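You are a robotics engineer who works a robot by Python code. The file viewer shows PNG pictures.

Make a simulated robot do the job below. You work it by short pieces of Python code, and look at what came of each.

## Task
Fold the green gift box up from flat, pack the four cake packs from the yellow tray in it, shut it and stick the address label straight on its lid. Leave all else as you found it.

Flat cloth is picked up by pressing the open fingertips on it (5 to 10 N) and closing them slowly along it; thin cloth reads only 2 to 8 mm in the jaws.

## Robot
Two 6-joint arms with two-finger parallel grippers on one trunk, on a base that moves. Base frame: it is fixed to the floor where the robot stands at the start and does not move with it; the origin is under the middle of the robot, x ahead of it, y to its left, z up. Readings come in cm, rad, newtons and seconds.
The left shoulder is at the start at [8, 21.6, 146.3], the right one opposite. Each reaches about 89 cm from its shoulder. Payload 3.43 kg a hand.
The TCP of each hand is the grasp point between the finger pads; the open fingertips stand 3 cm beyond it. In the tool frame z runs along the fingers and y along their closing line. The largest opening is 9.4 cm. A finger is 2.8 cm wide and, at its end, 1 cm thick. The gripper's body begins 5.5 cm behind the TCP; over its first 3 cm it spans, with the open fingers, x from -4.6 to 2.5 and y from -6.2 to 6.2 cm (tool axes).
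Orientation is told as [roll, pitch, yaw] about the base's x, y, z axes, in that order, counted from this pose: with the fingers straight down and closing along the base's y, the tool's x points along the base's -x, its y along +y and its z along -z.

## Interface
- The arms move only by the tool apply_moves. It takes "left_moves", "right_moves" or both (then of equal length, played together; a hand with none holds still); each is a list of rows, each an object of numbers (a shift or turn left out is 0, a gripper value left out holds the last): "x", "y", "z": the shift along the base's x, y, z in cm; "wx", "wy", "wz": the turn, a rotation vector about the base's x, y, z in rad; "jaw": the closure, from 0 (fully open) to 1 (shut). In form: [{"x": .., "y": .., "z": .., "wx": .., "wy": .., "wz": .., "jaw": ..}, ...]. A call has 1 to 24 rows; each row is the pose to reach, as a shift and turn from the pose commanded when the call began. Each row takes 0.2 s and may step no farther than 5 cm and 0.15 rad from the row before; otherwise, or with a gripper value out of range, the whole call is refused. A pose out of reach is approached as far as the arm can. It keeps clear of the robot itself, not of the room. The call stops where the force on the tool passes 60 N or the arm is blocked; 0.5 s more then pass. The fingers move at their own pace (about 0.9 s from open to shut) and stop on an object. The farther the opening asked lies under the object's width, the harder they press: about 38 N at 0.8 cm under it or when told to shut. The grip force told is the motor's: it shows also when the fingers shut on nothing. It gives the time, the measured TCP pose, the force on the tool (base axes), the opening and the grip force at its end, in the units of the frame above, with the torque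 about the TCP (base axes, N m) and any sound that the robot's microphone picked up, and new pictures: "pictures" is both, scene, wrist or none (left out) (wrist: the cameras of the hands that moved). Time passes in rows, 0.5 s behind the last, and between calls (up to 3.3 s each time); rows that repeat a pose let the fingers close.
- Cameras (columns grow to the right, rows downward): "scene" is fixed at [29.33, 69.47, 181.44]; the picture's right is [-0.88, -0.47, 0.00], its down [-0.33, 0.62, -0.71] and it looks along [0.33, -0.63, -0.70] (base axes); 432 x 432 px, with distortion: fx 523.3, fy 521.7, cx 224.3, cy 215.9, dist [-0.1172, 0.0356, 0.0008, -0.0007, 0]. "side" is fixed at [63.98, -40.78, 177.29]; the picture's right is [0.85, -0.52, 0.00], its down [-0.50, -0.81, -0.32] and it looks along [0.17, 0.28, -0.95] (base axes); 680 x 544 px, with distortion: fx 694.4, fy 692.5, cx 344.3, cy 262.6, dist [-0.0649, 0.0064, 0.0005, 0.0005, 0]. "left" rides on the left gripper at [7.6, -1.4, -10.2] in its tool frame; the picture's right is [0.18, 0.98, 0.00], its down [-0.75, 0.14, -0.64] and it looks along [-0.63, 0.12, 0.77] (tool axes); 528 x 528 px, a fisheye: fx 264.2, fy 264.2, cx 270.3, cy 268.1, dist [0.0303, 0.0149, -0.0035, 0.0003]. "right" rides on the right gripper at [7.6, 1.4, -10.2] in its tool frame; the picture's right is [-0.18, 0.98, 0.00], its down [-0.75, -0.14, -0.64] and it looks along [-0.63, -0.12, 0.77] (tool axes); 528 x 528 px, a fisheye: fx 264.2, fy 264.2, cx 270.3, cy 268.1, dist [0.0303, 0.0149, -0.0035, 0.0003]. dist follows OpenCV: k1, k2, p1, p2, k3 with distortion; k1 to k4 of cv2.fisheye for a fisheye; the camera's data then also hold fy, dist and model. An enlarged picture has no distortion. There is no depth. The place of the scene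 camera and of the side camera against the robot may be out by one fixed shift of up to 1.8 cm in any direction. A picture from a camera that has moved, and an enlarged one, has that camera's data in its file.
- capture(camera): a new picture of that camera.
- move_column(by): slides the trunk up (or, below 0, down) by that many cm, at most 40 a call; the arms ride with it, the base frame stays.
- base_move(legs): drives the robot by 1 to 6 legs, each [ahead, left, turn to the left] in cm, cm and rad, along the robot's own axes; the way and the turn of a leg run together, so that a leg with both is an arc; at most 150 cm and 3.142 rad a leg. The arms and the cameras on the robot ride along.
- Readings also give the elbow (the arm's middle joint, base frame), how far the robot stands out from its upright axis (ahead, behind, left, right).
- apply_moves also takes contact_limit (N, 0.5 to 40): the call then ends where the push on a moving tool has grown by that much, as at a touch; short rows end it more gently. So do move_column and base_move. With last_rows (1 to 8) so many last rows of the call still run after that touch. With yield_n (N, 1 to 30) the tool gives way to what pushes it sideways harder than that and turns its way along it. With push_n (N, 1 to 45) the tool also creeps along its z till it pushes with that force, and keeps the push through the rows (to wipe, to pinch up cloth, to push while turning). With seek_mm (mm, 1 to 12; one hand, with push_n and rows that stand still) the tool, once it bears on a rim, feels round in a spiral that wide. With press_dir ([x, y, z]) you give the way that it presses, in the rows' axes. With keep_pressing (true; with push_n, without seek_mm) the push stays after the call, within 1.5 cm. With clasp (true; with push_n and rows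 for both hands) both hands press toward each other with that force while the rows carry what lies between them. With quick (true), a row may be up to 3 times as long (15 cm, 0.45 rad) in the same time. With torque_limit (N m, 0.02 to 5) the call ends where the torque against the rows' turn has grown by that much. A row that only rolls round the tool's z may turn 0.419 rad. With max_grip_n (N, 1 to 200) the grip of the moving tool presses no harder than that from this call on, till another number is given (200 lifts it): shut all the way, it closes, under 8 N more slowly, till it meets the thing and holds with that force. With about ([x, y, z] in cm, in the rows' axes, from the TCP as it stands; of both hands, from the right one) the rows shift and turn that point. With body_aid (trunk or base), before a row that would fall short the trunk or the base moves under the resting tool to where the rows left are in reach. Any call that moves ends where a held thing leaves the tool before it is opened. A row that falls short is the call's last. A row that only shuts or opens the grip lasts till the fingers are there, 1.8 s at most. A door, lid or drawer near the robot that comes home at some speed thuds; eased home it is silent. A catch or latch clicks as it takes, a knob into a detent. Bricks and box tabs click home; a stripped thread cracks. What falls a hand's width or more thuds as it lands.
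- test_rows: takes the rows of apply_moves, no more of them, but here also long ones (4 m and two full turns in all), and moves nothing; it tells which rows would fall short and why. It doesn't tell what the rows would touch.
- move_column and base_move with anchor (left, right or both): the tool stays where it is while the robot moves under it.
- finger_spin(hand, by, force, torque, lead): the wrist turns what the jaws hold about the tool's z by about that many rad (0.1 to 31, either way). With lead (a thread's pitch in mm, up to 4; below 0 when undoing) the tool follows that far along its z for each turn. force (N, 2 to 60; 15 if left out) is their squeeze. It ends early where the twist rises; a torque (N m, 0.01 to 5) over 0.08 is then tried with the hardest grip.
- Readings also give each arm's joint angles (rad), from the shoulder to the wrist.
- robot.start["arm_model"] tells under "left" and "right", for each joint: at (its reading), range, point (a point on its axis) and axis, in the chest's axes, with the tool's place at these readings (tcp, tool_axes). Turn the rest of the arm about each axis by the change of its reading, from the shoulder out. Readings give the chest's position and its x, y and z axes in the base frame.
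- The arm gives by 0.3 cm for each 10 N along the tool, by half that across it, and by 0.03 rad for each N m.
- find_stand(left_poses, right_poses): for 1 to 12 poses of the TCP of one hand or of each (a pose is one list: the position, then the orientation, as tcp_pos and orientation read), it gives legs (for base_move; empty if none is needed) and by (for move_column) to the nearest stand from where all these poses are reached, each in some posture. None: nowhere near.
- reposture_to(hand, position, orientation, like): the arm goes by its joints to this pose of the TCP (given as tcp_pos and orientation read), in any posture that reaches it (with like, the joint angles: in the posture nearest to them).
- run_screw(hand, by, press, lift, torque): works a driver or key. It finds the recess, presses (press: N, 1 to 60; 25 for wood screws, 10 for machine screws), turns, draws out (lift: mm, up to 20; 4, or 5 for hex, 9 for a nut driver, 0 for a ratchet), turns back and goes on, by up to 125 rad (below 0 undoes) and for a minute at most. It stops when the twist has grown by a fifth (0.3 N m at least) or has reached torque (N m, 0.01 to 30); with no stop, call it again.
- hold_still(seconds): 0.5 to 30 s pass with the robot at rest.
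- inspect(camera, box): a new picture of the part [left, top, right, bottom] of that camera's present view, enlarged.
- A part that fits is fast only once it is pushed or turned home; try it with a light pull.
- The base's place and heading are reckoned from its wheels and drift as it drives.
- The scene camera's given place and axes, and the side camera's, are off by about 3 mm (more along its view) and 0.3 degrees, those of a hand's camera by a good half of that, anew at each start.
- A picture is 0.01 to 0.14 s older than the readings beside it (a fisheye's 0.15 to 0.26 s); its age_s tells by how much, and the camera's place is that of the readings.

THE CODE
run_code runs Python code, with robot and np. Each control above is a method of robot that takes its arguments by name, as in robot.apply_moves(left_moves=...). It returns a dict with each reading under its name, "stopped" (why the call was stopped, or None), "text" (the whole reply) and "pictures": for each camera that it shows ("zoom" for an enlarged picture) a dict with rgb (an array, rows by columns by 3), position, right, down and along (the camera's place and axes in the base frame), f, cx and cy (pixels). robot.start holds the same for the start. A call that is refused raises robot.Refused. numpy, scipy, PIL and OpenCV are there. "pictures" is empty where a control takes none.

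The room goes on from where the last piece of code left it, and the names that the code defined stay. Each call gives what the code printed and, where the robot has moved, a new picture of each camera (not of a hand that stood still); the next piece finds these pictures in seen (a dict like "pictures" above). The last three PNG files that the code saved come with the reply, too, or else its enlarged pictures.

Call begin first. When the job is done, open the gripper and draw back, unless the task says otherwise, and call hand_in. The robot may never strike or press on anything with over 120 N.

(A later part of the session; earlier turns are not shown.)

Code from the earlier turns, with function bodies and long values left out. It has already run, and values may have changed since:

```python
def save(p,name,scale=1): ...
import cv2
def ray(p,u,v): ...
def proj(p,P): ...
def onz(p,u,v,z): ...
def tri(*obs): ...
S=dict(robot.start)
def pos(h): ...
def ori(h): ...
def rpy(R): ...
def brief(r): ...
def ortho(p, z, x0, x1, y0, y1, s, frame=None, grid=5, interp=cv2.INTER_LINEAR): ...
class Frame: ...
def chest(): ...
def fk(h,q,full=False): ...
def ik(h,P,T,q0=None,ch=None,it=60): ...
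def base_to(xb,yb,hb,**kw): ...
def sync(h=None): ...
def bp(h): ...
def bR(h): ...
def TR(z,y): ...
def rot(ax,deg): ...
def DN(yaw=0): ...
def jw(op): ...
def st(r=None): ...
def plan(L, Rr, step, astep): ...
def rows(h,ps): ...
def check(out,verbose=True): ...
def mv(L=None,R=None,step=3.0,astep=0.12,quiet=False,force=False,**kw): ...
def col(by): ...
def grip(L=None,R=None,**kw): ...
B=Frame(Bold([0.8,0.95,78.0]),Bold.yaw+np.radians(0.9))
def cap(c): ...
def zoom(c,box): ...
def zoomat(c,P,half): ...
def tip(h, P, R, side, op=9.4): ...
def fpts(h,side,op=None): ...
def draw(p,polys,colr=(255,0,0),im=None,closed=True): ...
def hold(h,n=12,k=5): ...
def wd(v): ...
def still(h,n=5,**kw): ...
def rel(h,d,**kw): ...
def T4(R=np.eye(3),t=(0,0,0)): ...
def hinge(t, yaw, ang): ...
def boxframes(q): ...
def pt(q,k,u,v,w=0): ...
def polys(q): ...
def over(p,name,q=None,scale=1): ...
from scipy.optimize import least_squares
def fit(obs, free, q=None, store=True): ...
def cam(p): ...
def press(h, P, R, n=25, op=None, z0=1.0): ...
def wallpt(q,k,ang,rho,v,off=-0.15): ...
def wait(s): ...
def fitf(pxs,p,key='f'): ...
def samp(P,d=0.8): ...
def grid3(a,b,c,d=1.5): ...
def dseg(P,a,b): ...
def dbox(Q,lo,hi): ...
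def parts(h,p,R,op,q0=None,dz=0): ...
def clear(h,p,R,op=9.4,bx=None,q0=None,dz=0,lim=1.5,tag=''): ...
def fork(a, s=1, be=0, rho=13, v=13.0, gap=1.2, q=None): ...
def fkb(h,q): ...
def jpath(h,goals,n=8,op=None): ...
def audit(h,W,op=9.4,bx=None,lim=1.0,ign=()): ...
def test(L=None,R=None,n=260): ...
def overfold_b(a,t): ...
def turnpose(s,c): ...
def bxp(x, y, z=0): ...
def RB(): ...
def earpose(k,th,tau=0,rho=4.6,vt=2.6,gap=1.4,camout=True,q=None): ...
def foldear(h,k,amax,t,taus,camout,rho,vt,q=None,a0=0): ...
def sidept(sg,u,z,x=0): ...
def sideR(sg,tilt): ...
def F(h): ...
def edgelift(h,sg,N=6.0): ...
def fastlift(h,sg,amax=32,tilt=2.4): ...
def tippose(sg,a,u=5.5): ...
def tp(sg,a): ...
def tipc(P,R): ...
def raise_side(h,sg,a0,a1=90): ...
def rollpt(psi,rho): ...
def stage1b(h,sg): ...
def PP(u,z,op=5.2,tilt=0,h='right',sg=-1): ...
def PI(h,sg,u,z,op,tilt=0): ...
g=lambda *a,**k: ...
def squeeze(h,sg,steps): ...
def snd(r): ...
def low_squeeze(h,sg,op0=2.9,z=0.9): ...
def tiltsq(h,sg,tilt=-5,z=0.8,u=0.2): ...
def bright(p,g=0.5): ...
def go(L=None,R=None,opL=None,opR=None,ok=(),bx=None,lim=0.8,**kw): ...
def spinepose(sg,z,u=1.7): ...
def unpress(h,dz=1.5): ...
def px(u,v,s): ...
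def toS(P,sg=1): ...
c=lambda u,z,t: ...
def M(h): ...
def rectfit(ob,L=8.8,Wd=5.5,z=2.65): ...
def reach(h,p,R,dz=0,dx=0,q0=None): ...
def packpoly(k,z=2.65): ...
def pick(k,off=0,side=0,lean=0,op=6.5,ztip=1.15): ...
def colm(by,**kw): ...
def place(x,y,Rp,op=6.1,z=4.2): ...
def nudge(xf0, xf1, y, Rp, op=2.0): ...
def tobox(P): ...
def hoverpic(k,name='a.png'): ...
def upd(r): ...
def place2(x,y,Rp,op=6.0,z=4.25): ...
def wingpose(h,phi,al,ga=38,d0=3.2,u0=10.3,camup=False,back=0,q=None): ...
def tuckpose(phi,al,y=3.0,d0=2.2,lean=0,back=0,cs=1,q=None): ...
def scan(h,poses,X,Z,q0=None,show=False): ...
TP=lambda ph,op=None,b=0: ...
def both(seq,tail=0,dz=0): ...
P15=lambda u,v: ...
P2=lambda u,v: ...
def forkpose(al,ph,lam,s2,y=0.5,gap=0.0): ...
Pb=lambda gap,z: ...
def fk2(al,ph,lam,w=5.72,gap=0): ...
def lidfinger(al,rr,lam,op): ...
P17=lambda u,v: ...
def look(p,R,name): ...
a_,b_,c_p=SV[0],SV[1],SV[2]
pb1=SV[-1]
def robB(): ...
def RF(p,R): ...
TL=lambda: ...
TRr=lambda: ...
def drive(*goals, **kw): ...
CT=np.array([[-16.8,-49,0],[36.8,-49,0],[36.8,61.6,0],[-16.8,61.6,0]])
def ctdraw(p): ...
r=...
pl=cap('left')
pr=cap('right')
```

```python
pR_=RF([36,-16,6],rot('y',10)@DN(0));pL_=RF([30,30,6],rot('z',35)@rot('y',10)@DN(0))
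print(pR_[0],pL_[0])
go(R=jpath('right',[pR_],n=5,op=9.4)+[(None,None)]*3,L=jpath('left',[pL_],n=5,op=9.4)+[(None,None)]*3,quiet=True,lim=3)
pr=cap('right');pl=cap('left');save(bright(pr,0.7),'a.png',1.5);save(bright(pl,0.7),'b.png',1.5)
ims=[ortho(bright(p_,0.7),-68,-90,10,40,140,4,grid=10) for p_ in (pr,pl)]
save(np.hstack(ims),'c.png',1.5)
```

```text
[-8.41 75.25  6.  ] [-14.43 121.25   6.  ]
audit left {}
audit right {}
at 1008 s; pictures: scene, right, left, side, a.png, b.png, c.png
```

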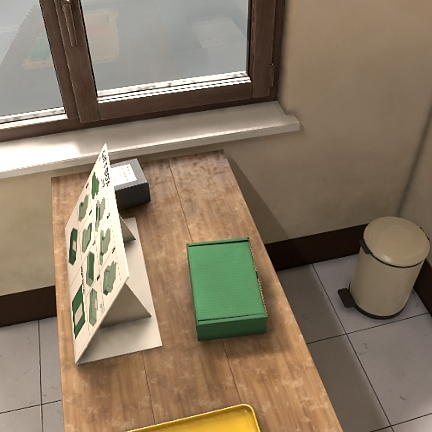

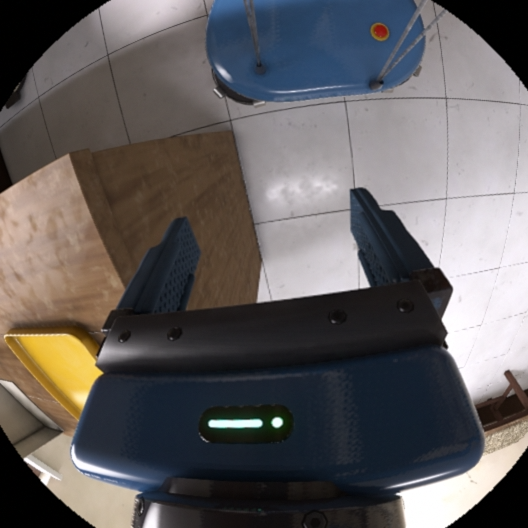

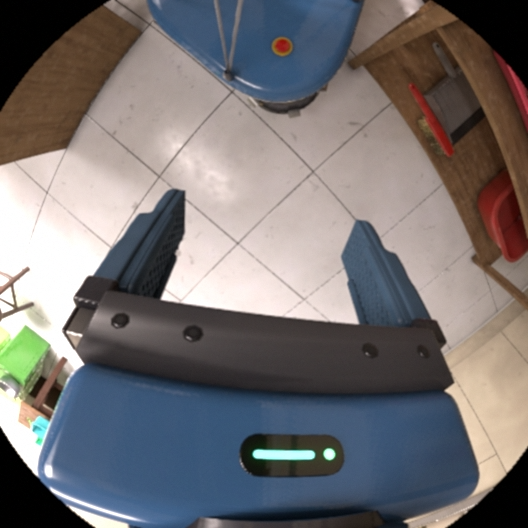

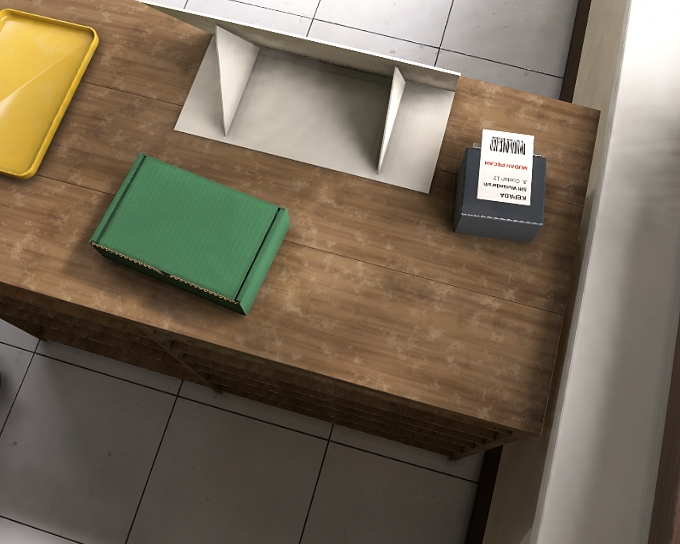

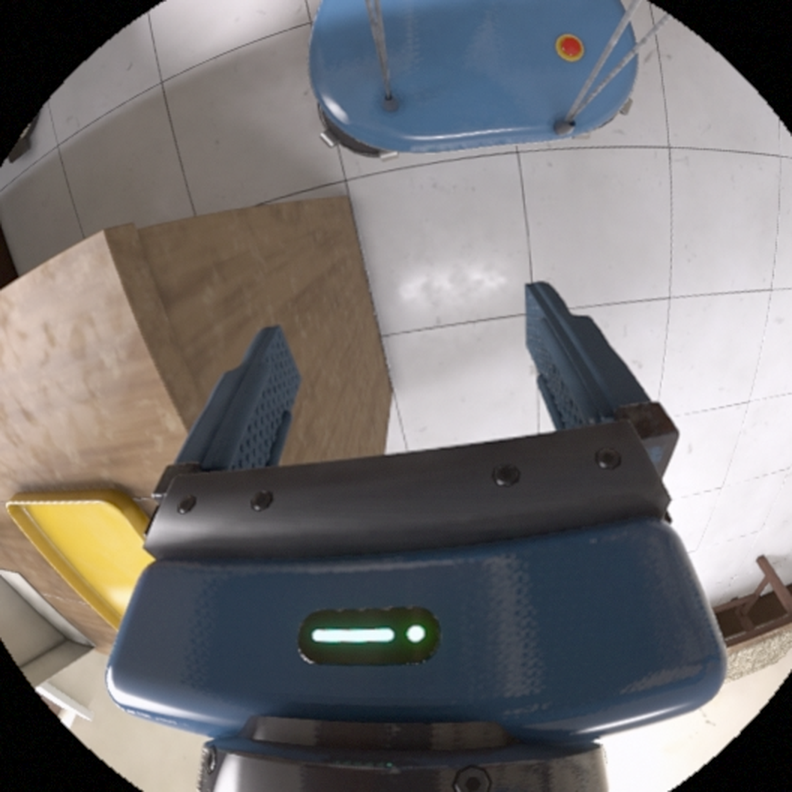

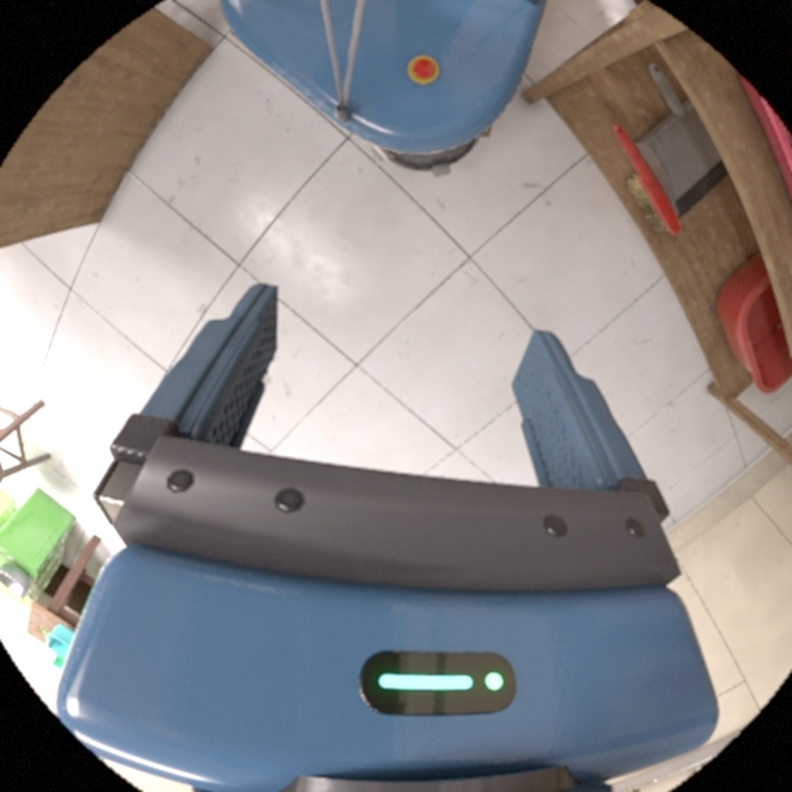

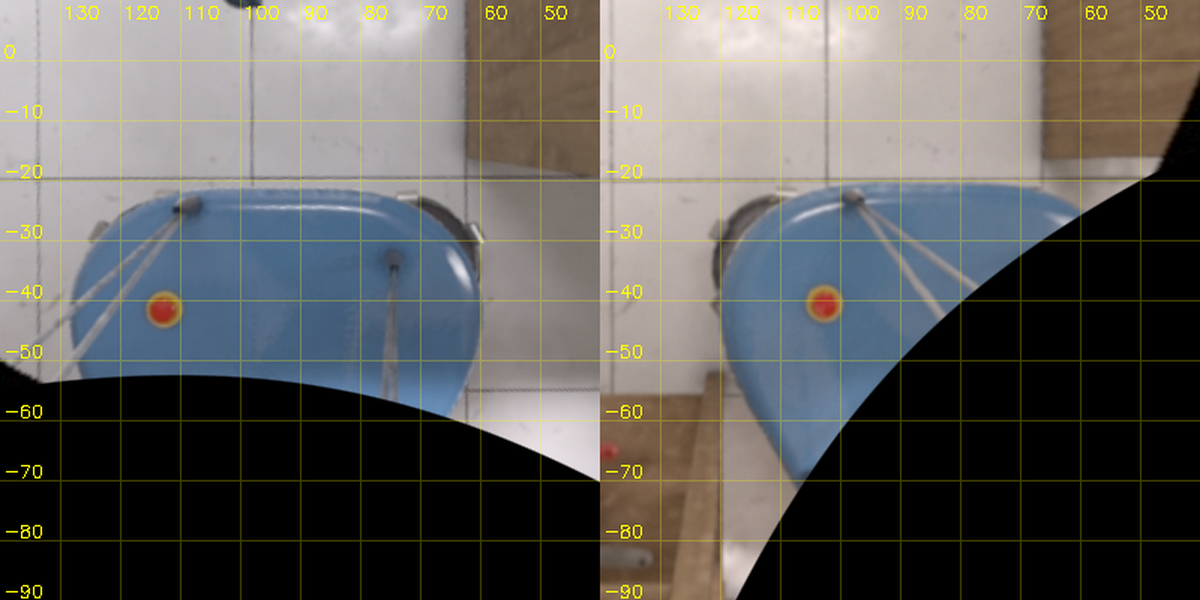

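```python
print('corner',onz(pr,*P15(349,197),-78).round(1),'shelf',onz(pl,*P15(523,97),-78).round(1))
r=drive((-41,96,0))
if r['stopped'] is None: r=drive((-32,103,0))
pr=cap('right');pl=cap('left')
```

```text
corner [-16.1  60.7 -78. ] shelf [-56.  120.4 -78. ]
  ** extra {'stopped in leg 1': "the robot was blocked (the scanner: something stands in the base's way); the commanded pose is now the measured one"}
[[3.42, 4.77, -0.0]] stopped in leg 1: the robot was blocked (the scanner: something stands in the base's way); the commanded pose is now the measured one []
(array([-44.42,  91.23,   0.  ]), np.float64(0.023821488681857565)) [44.7, 41.2, 37.5, 34.9]
at 1010 s; pictures: scene, side
```

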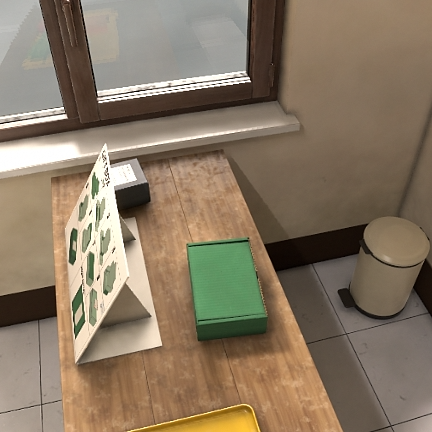

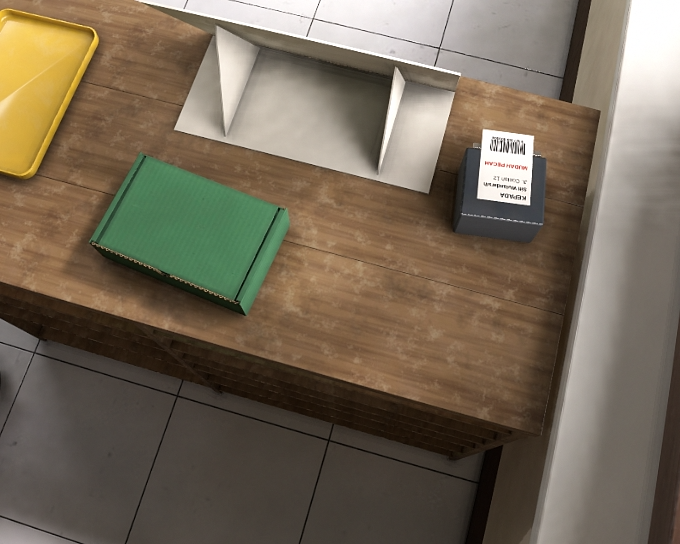

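```python
r=drive((-41.5,92.0,0))
print(r['text'][:900])
```

```text
[[2.92, 0.77, -0.0]] None []
(array([-41.65,  91.78,   0.  ]), np.float64(0.040020929708390836)) [44.8, 40.3, 37.5, 34.8]
time_s: 1011.6
left_tcp_pos: [-22.36, 82.37, 83.95]
left_orientation: [-0.002, 0.176, 1.366]
left_contact_force: [0.1, 1.2, -0.6]
left_moment: [-0.01, -0.02, 0.02]
left_opening: 9.39
left_grip_force: 0.0
left_joint angles: [0.4, -0.22, 0.0, 1.731, 0.038, -1.681, 0.209]
left_elbow: [-34.26, 56.54, 109.82]
right_tcp_pos: [13.68, 53.29, 84.09]
right_orientation: [-0.001, 0.172, 0.756]
right_contact_force: [0.1, 0.1, -0.3]
right_moment: [-0.01, 0.02, 0.02]
right_opening: 9.35
right_grip_force: 0.0
right_joint angles: [-0.185, -0.084, 0.0, 1.607, 0.03, -1.691, 0.188]
right_elbow: [-2.63, 29.78, 109.58]
trunk travel left (down, up): [-79.1, 4.9]
robot x, y, heading: [-23.55, 39.55, 0.76]
stands out: [44.9, 40.3, 37.5, 34.8]
chest position: [-23.49, 39.88, 145.92]
chest axes: [[0.7261, 0.6876, -0.0026], [-0.6876, 0.7261, -0.0007], [0.0014, 0.0023, 1.0]]
stops so far: 3
at 1012 s; pictures: scene, right, left, side
```

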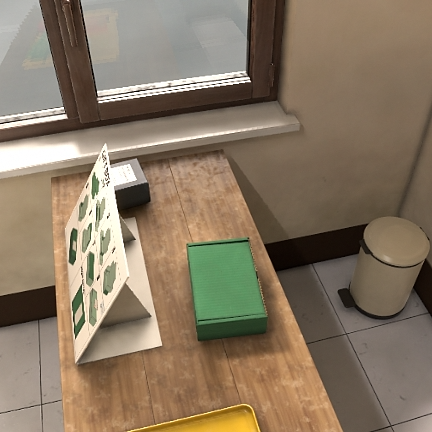

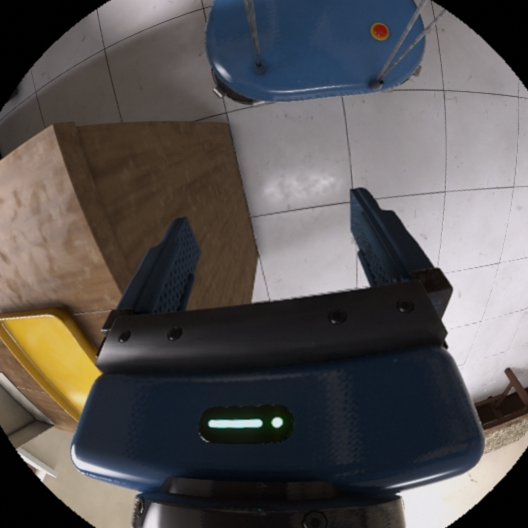

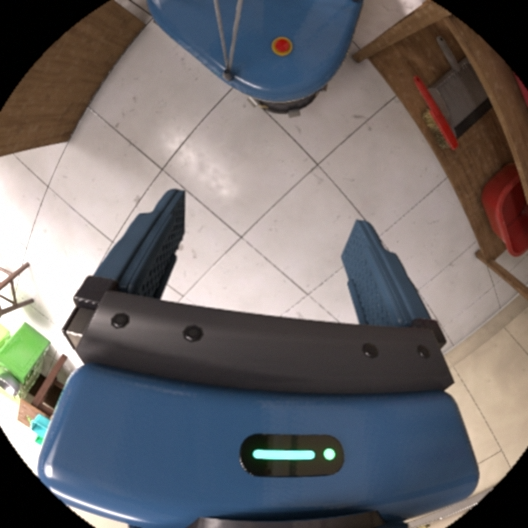

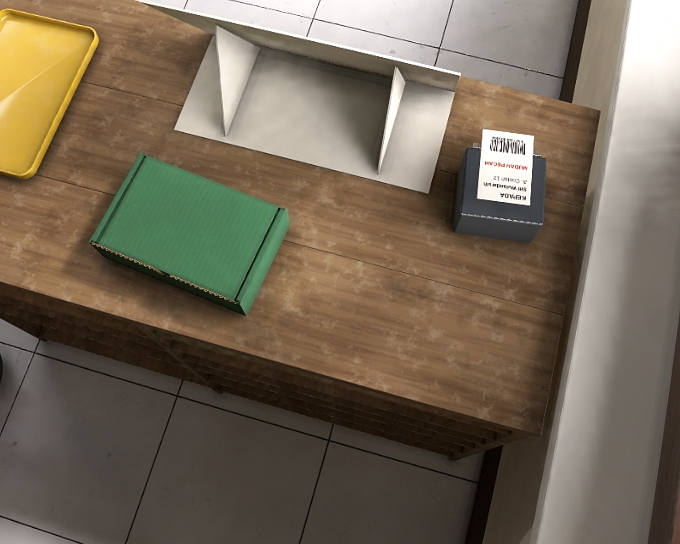

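```python
r=drive((-32,96.9,0))
if r['stopped'] is None: r=drive((-20,104,0))
if r['stopped'] is None: r=drive((25,109,0))
```

```text
[[9.66, 5.11, -0.0]] None []
(array([-32.29,  97.25,   0.  ]), np.float64(0.056220620204497626)) [44.7, 41.2, 38.3, 33.3]
[[12.3, 6.74, -0.0]] None []
(array([-19.87, 103.46,   0.  ]), np.float64(-0.06133883262269746)) [44.8, 39.3, 37.6, 35.1]
[[44.86, 5.59, 0.0]] None []
(array([ 25.05, 108.93,   0.  ]), np.float64(-0.27216843507374877)) [44.7, 36.7, 37.5, 36.0]
at 1022 s; pictures: scene, right, left, side
```

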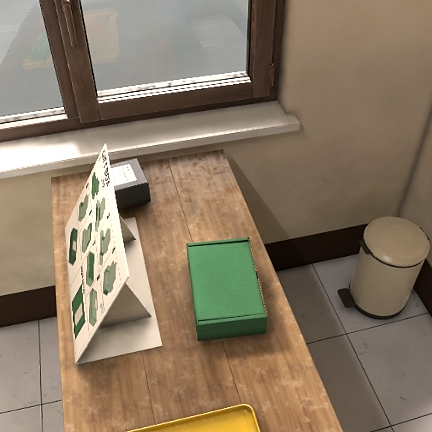

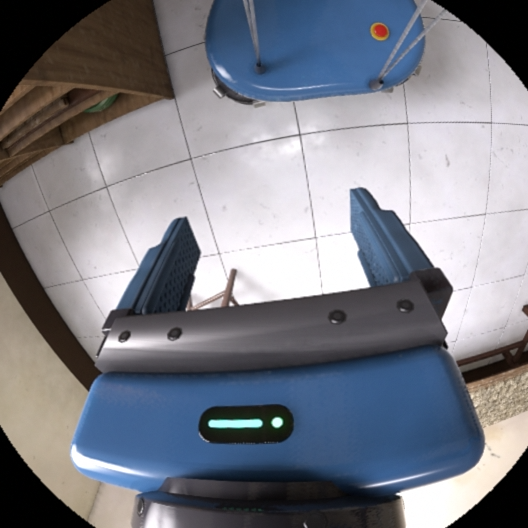

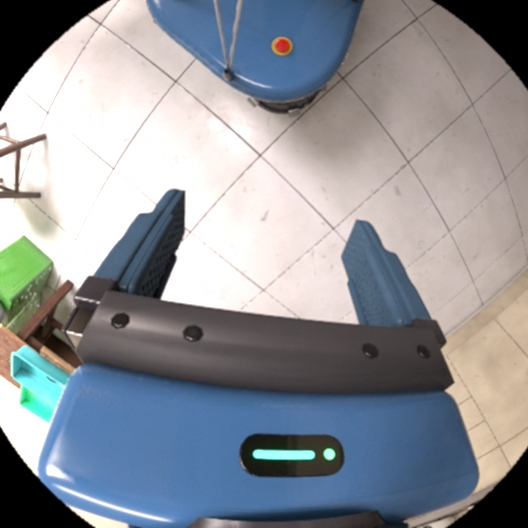

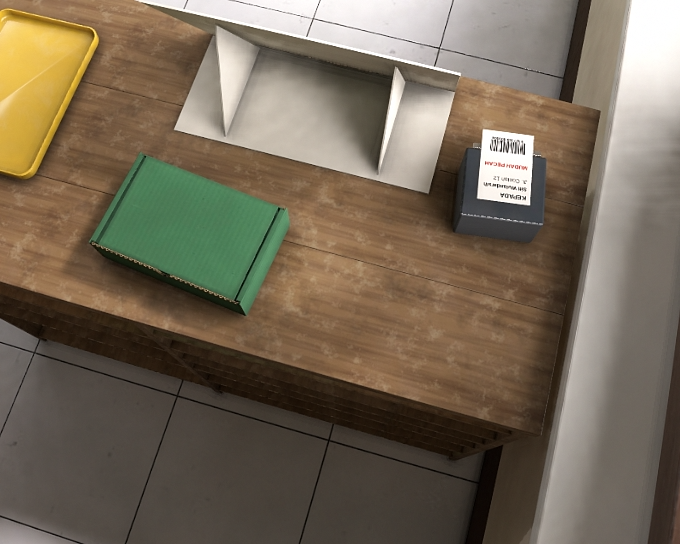

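```python
pr=cap('right');pl=cap('left')
print('counter far foot',onz(pr,175,98,-78).round(1),onz(pr,1,186,-78).round(1))
print('stool',onz(pr,234,270,-78).round(1),[onz(pl,*u,-78).round(1) for u in[(45,136),(40,195),(6,125)]])
go(R=jpath('right',[RF([48,-36,14],rot('z',-50)@rot('y',-25)@DN(0))],n=5,op=9.4)+[(None,None)]*3,L=jpath('left',[TL()],n=5,op=9.4)+[(None,None)]*3,quiet=True,lim=3)
pr=cap('right');save(pr,'a.png',1.5)
save(ortho(pr,-78,20,200,-60,120,4.5,grid=10),'b.png')
```

```text
counter far foot [ 36.5  61.  -78. ] [ 37.  -49.5 -78. ]
stool [108.2  65.7 -78. ] [array([108.4,  65.6, -78. ]), array([133.3,  75.4, -78. ]), array([117.8,  41.4, -78. ])]
audit left {}
audit right {}
at 1024 s; pictures: scene, right, left, side, a.png, b.png
```

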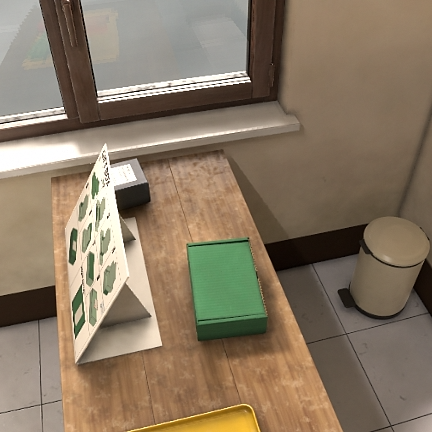

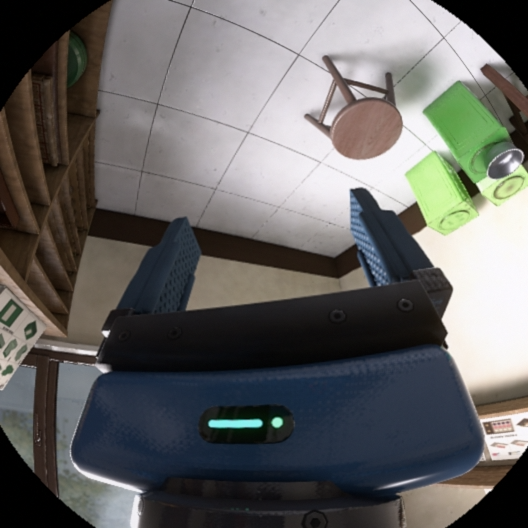

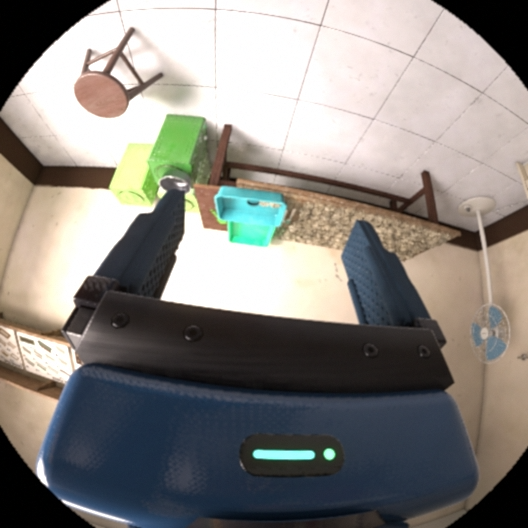

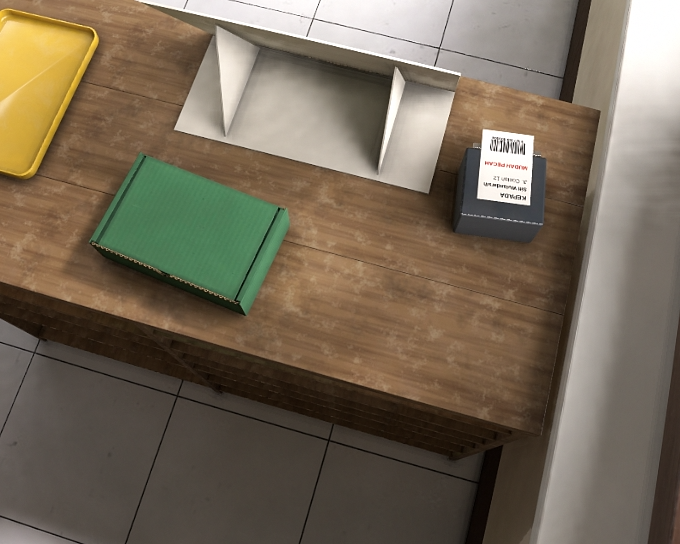

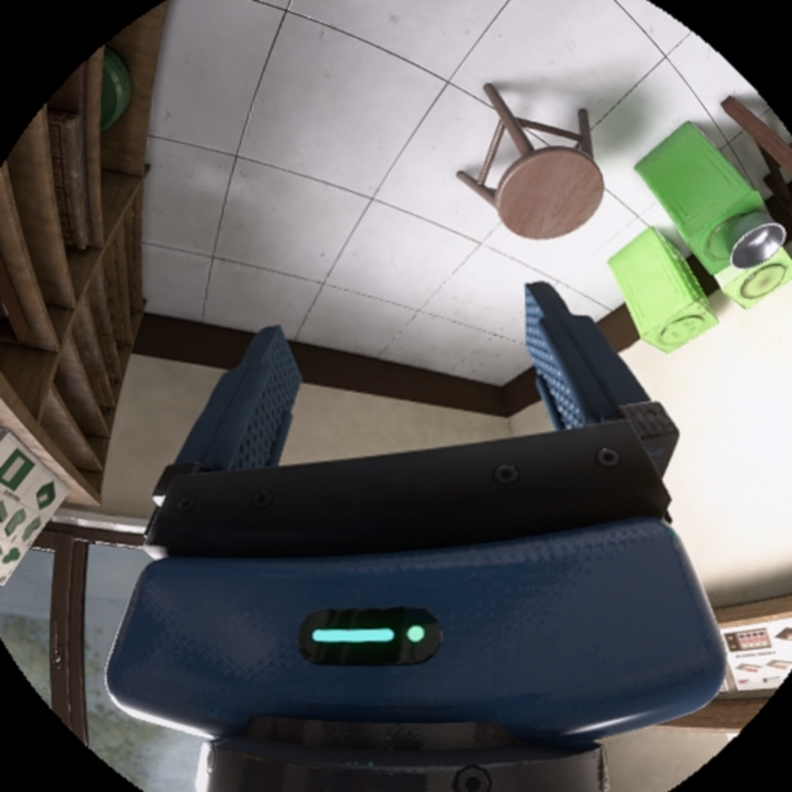

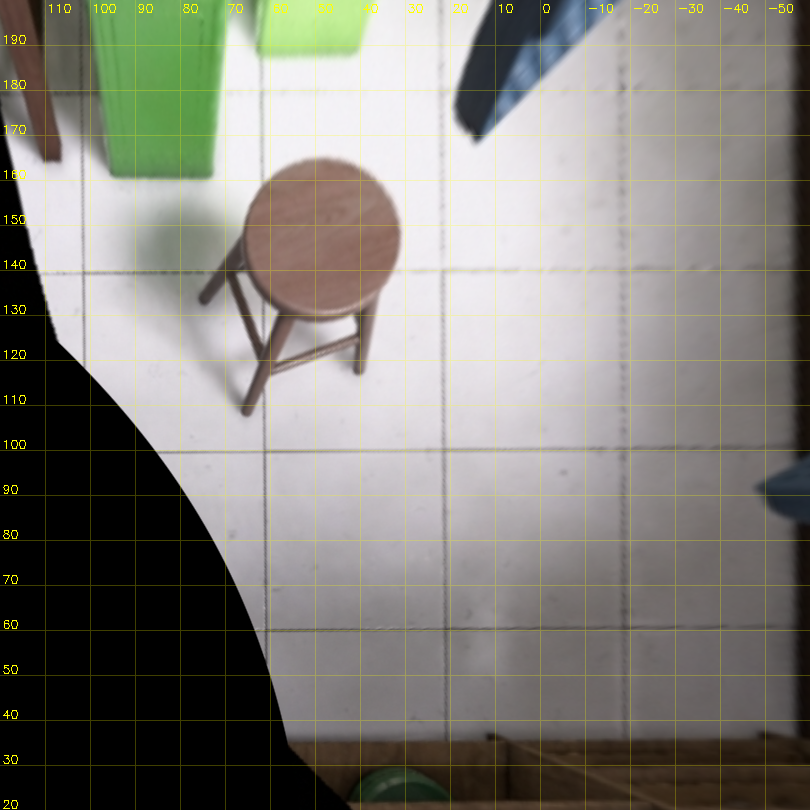

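```python
TL=lambda:RF([42,19,38],rot('y',-55)@DN(0));TRr=lambda:RF([42,-19,38],rot('y',-55)@DN(0))
go(R=jpath('right',[RF([34,-19,14],rot('y',-5)@DN(0))],n=5,op=9.4),L=jpath('left',[TL()],n=5,op=9.4),quiet=True,lim=3)
r=drive((60,116,0))
if r['stopped'] is None: r=drive((60,116,-90),(60,116,-180))
if r['stopped'] is None: r=drive((68,108,-180))
go(R=jpath('right',[TRr()],n=4,op=9.4)+[(None,None)]*3,L=jpath('left',[RF([40,19,22],rot('y',-12)@DN(0))],n=5,op=9.4)+[(None,None)]*3,quiet=True,lim=3)
pl=cap('left');save(ctdraw(pl),'a.png',1.5)
```

```text
Traceback (most recent call last):
  File "code176", line 2, in <module>
    go(R=jpath('right',[RF([34,-19,14],rot('y',-5)@DN(0))],n=5,op=9.4),L=jpath('left',[TL()],n=5,op=9.4),quiet=True,lim=3)
                                                                         ~~~~~^^^^^^^^^^^^^^^^^^^^^^^^^^
  File "code40", line 7, in jpath
    if e>0.2: raise RuntimeError(f'goal unreachable {g[0]} {e} {q1}')
              ^^^^^^^^^^^^^^^^^^^^^^^^^^^^^^^^^^^^^^^^^^^^^^^^^^^^^^^
RuntimeError: goal unreachable [ 67.14 127.73  38.  ] 2.718915620422943 [-0.15 -0.37  0.    2.57 -0.13 -1.29  0.12]
at 1024 s; pictures: none, as the robot has not moved
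```

```python
TL=lambda:RF([31,19,12],rot('y',-3)@DN(0));TRr=lambda:RF([31,-19,12],rot('y',-3)@DN(0))
go(R=jpath('right',[TRr()],n=5,op=9.4),L=jpath('left',[TL()],n=5,op=9.4),quiet=True,lim=3)
print(B.inv(S['left_elbow']),B.inv(S['right_elbow']),S['stands out'])
r=drive((60,116,0))
if r['stopped'] is None: r=drive((60,116,-90),(60,116,-180))
if r['stopped'] is None: r=drive((68,108,-180))
pl=cap('left');save(ctdraw(pl),'a.png',1.5)
```

```text
audit left {}
audit right {}
[ 23.46 131.94  33.03] [23.23 86.3  32.95] [35.2, 36.8, 36.3, 36.0]
[[34.92, 7.23, 0.0]] None []
(array([ 59.32, 116.48,   0.  ]), np.float64(0.17772598987375474)) [35.2, 36.5, 35.3, 35.7]
[[0.68, -0.48, -1.57], [0.0, 0.0, -1.57]] None []
(array([ 59.72, 115.73,   0.  ]), np.float64(-183.05598092815606)) [35.2, 38.3, 37.6, 36.9]
[[-8.68, 7.28, 0.05]] None []
(array([ 68.34, 108.23,   0.  ]), np.float64(-180.1099349269241)) [35.2, 37.7, 33.4, 31.8]
at 1042 s; pictures: scene, right, left, side, a.png
```

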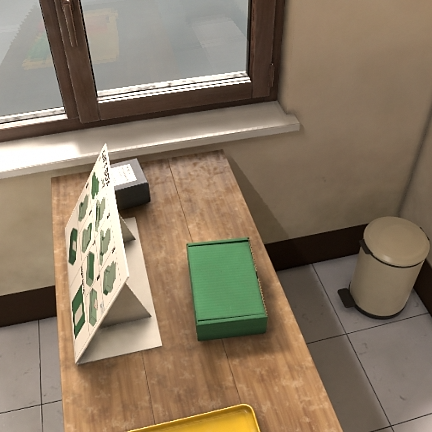

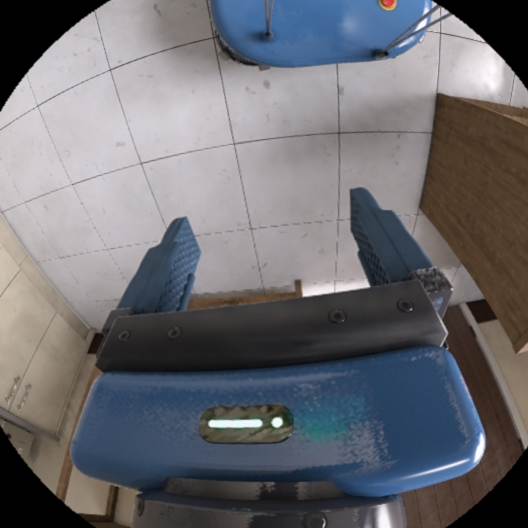

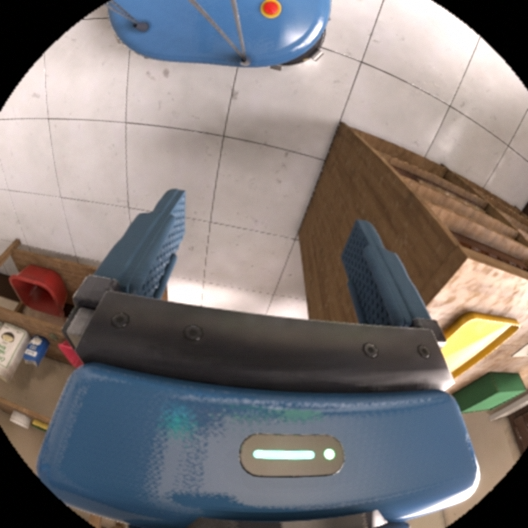

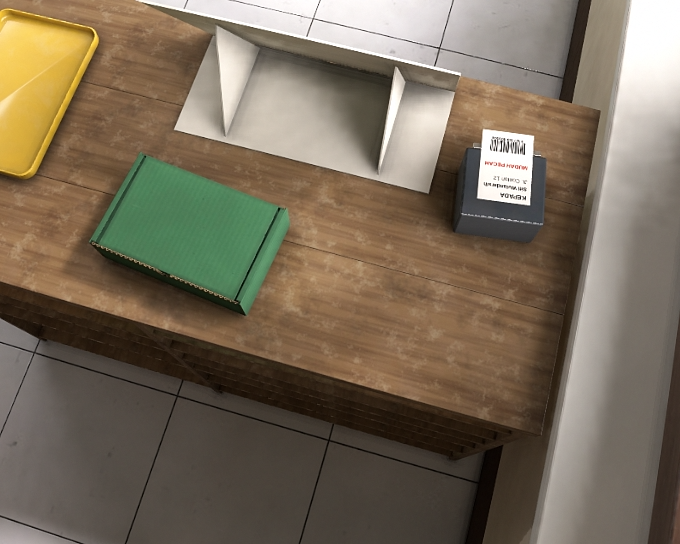

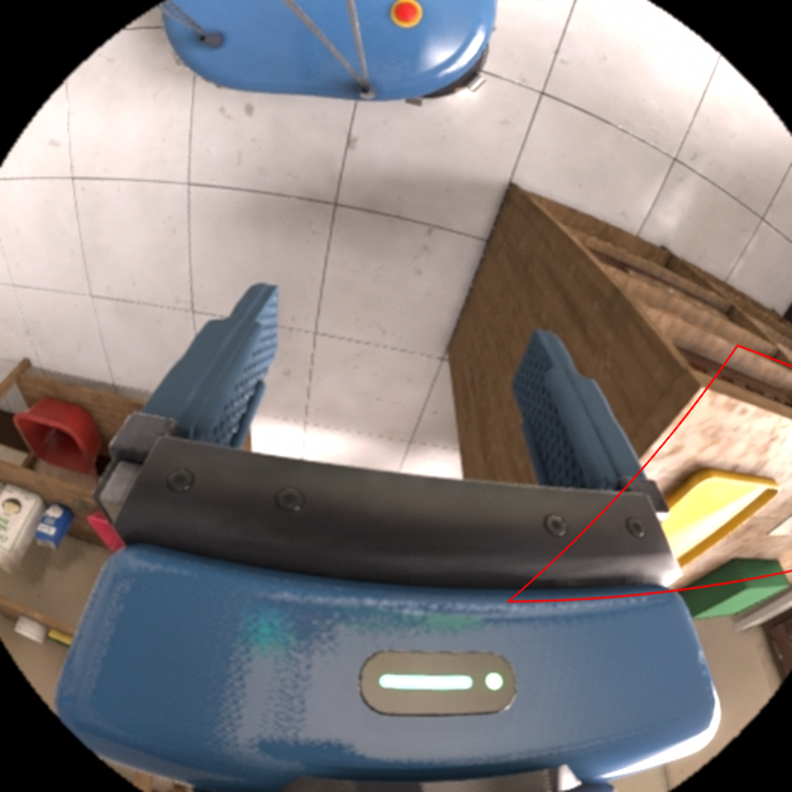

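```python
Frame=type(B)
def recal(obs,free_z=False):
    # obs: (picture, true point or (A,B) line, pixel[,weight]); corrects the table frame B
    global B
    c=robB()[0]
    def T(x): return rot('z',x[2]),np.array([x[0],x[1],x[3] if free_z else 0])
    def res(x):
        R,d=T(x);e=[]
        for ob in obs:
            p,m,uv=ob[:3];w=ob[3] if len(ob)>3 else 1
            o,v=ray(p,*uv);o=R@(o-c)+c+d;v=R@v;m=np.array(m,float)
            if m.ndim==1:e+=list(w*np.cross(m-o,v))
            else:
                n=np.cross(m[1]-m[0],v);e.append(w*(m[0]-o)@n/np.linalg.norm(n))
        return np.array(e)
    s=least_squares(res,[0,0,0,0] if free_z else [0,0,0]);R,d=T(s.x)
    print('correction',s.x.round(2),'rms',np.sqrt((s.fun**2).mean()).round(2))
    # true = R (old-c)+c+d  ->  old = R^T (true-c-d)+c
    o=B(R.T@(-c-d)+c);B=Frame(o,B.yaw-np.radians(s.x[2]));sync();print(robB())
pr=cap('right')
recal([(pl,(36.5,61,-78),P15(513,184)),(pl,(-16.4,61,-78),P15(447,357)),(pl,(36.8,61.3,0),P15(702,385)),
       (pr,(36.5,61,-78),(438,94)),(pr,(-16.4,61,-78),(420,209)),(pr,(-56.2,121,-78),(301,281)),(pl,((36.8,61,-78),(36.8,-49,-78)),P15(666,247))])
pl=cap('left');save(ctdraw(pl),'a.png',1.5)
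```

```text
correction [2.96 1.03 3.51] rms 0.54
(array([ 71.3 , 109.26,   0.  ]), np.float64(-176.60121330636062))
at 1042 s; pictures: a.png
```

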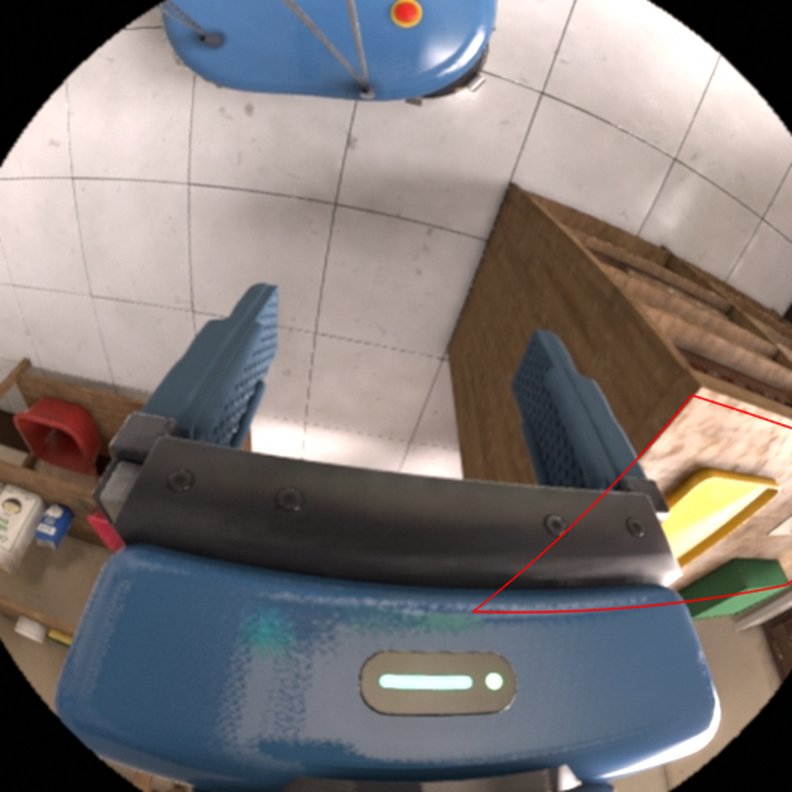

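```python
r=drive((68.6,92,-180))
pl=cap('left');save(ctdraw(pl),'a.png',1.5)
save(ortho(pl,0,20,60,30,90,15,grid=5),'b.png');save(ortho(pl,-78,0,90,-20,110,7,grid=10),'c.png')
```

```text
[[3.72, 17.07, -0.06]] None []
(array([68.46, 91.52,  0.  ]), np.float64(-180.17373945192105)) [35.2, 40.0, 35.4, 32.6]
at 1044 s; pictures: scene, right, left, side, a.png, b.png, c.png
```

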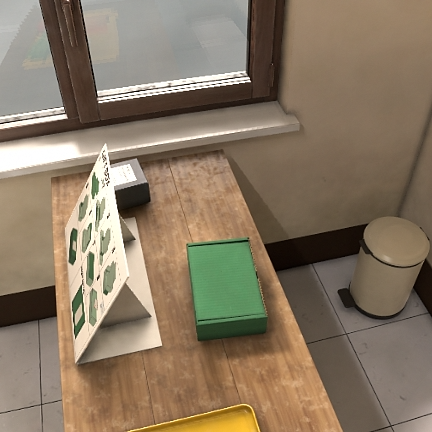

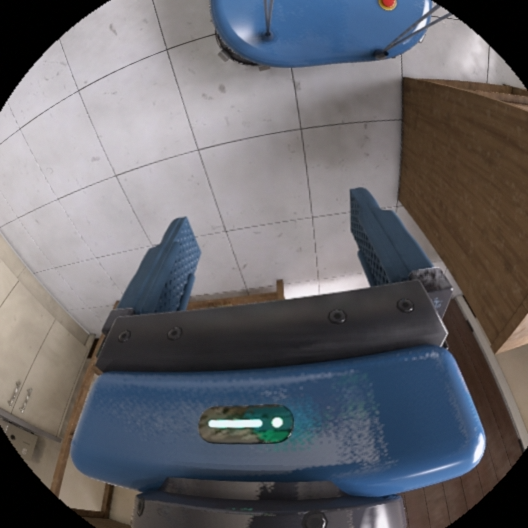

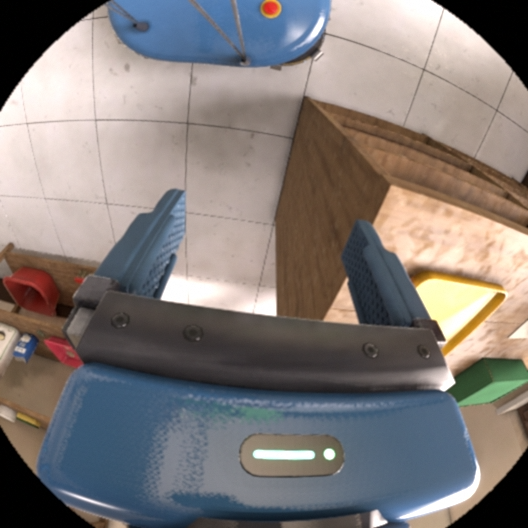

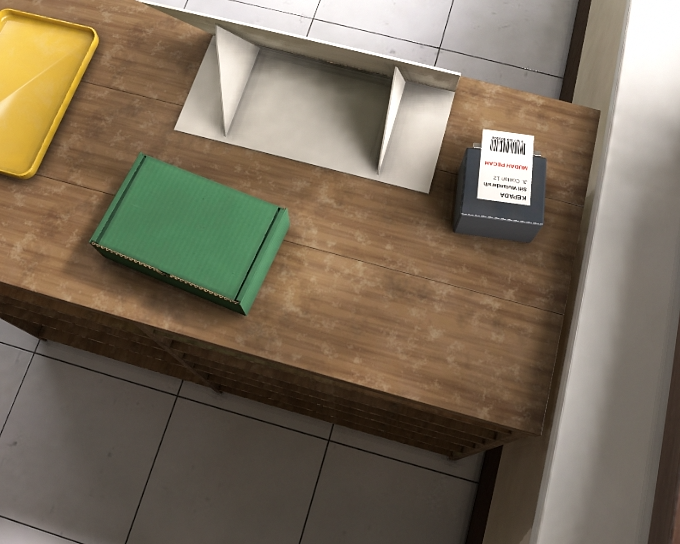

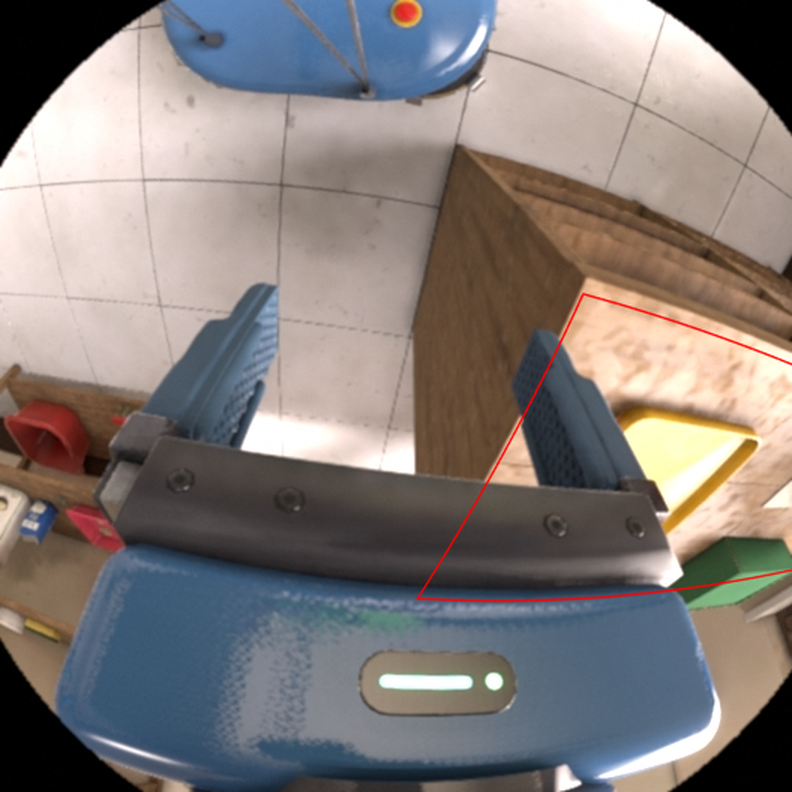

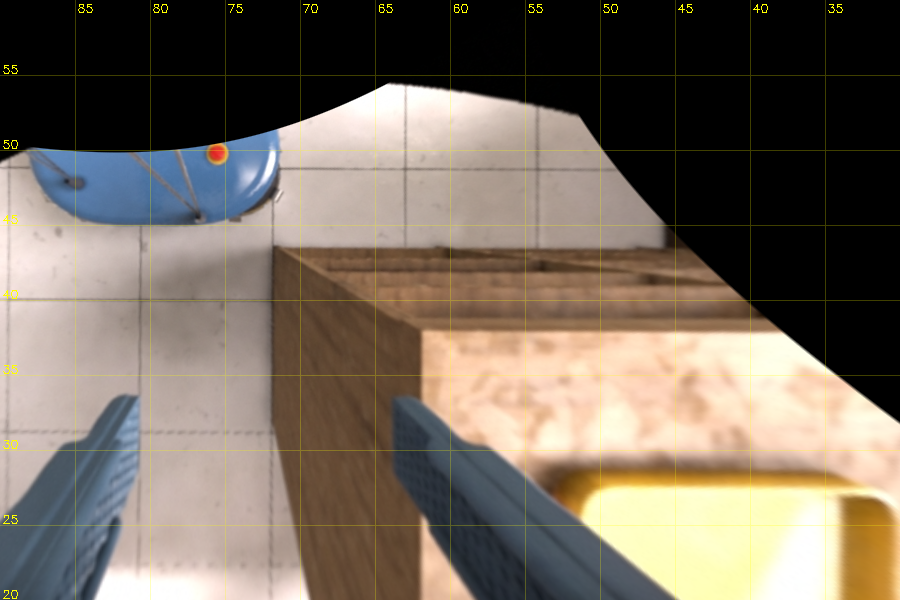

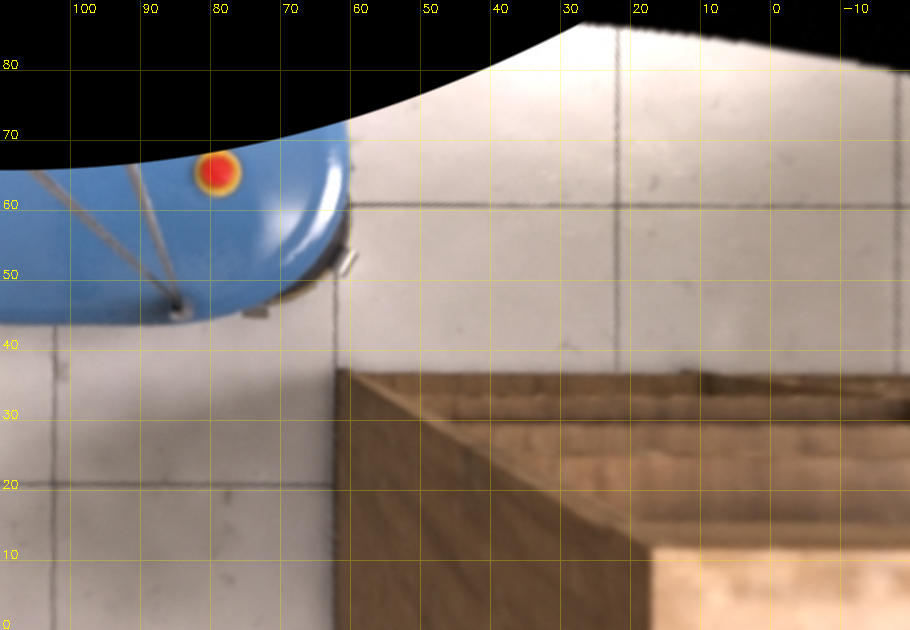

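```python
B=Frame(B([0.95,0.7,0]),B.yaw);sync();print(robB())
r=drive((67.9,72,-180))
pl=cap('left');save(ortho(pl,0,20,60,10,70,15,grid=5),'b.png')
```

```text
(array([67.51, 90.82,  0.  ]), np.float64(-180.17373945192105))
[[-0.44, 18.82, 0.0]] None []
(array([67.2 , 72.84,  0.  ]), np.float64(-180.10844807292943)) [35.2, 40.2, 36.5, 32.5]
at 1047 s; pictures: scene, right, left, side, b.png
```

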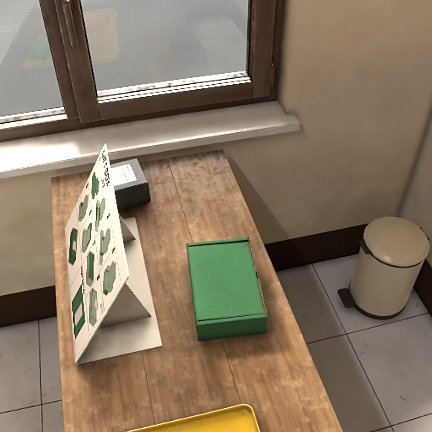

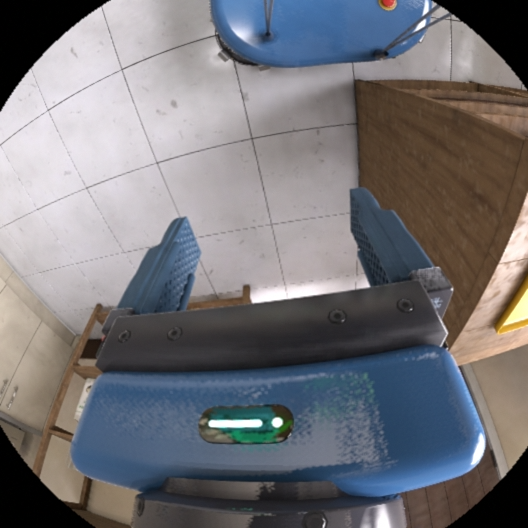

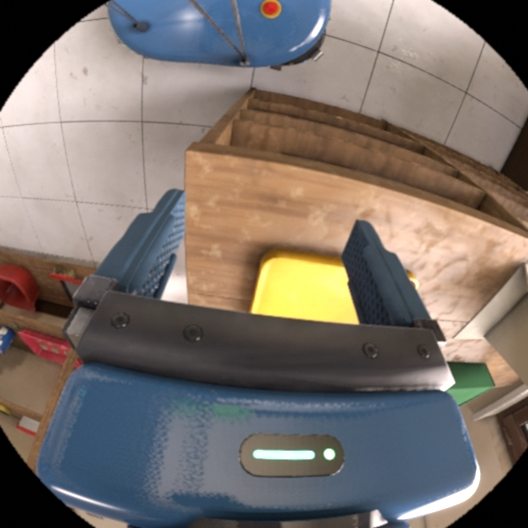

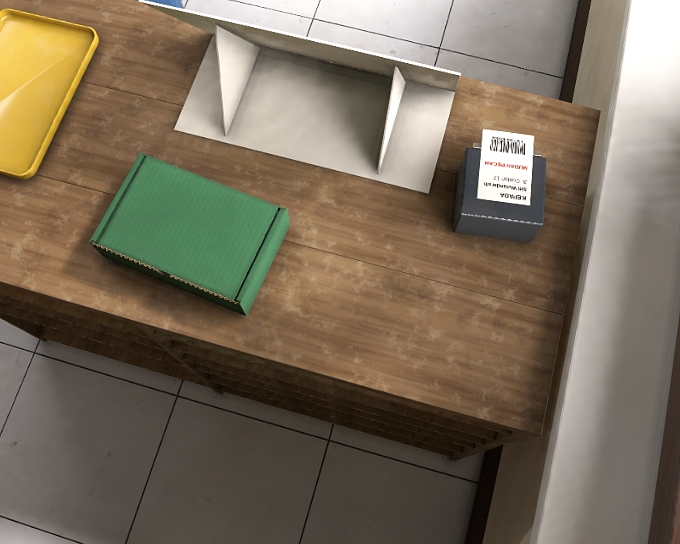

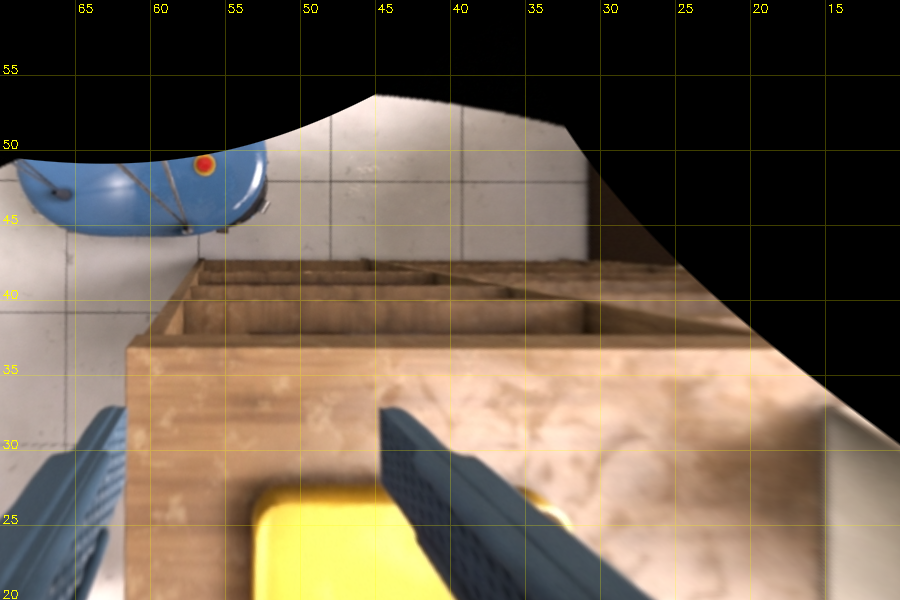

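```python
r=drive((67.6,52,-180))
if r['stopped'] is None: r=drive((70,30,-180))
if r['stopped'] is None: r=drive((82,-4,-180))
pl=cap('left');save(ctdraw(pl),'a.png',1.5)
```

```text
[[-0.44, 20.84, 0.0]] None []
(array([67.86, 52.05,  0.  ]), np.float64(-179.9903452266789)) [35.2, 40.3, 37.0, 36.7]
[[-2.13, 22.05, -0.0]] None []
(array([70.01, 29.96,  0.  ]), np.float64(-180.16126437457714)) [35.2, 39.1, 34.5, 34.7]
[[-12.08, 33.93, 0.0]] None []
(array([82.12, -3.41,  0.  ]), np.float64(-179.641124965929)) [35.2, 39.6, 38.0, 38.1]
at 1056 s; pictures: scene, right, left, side, a.png
```

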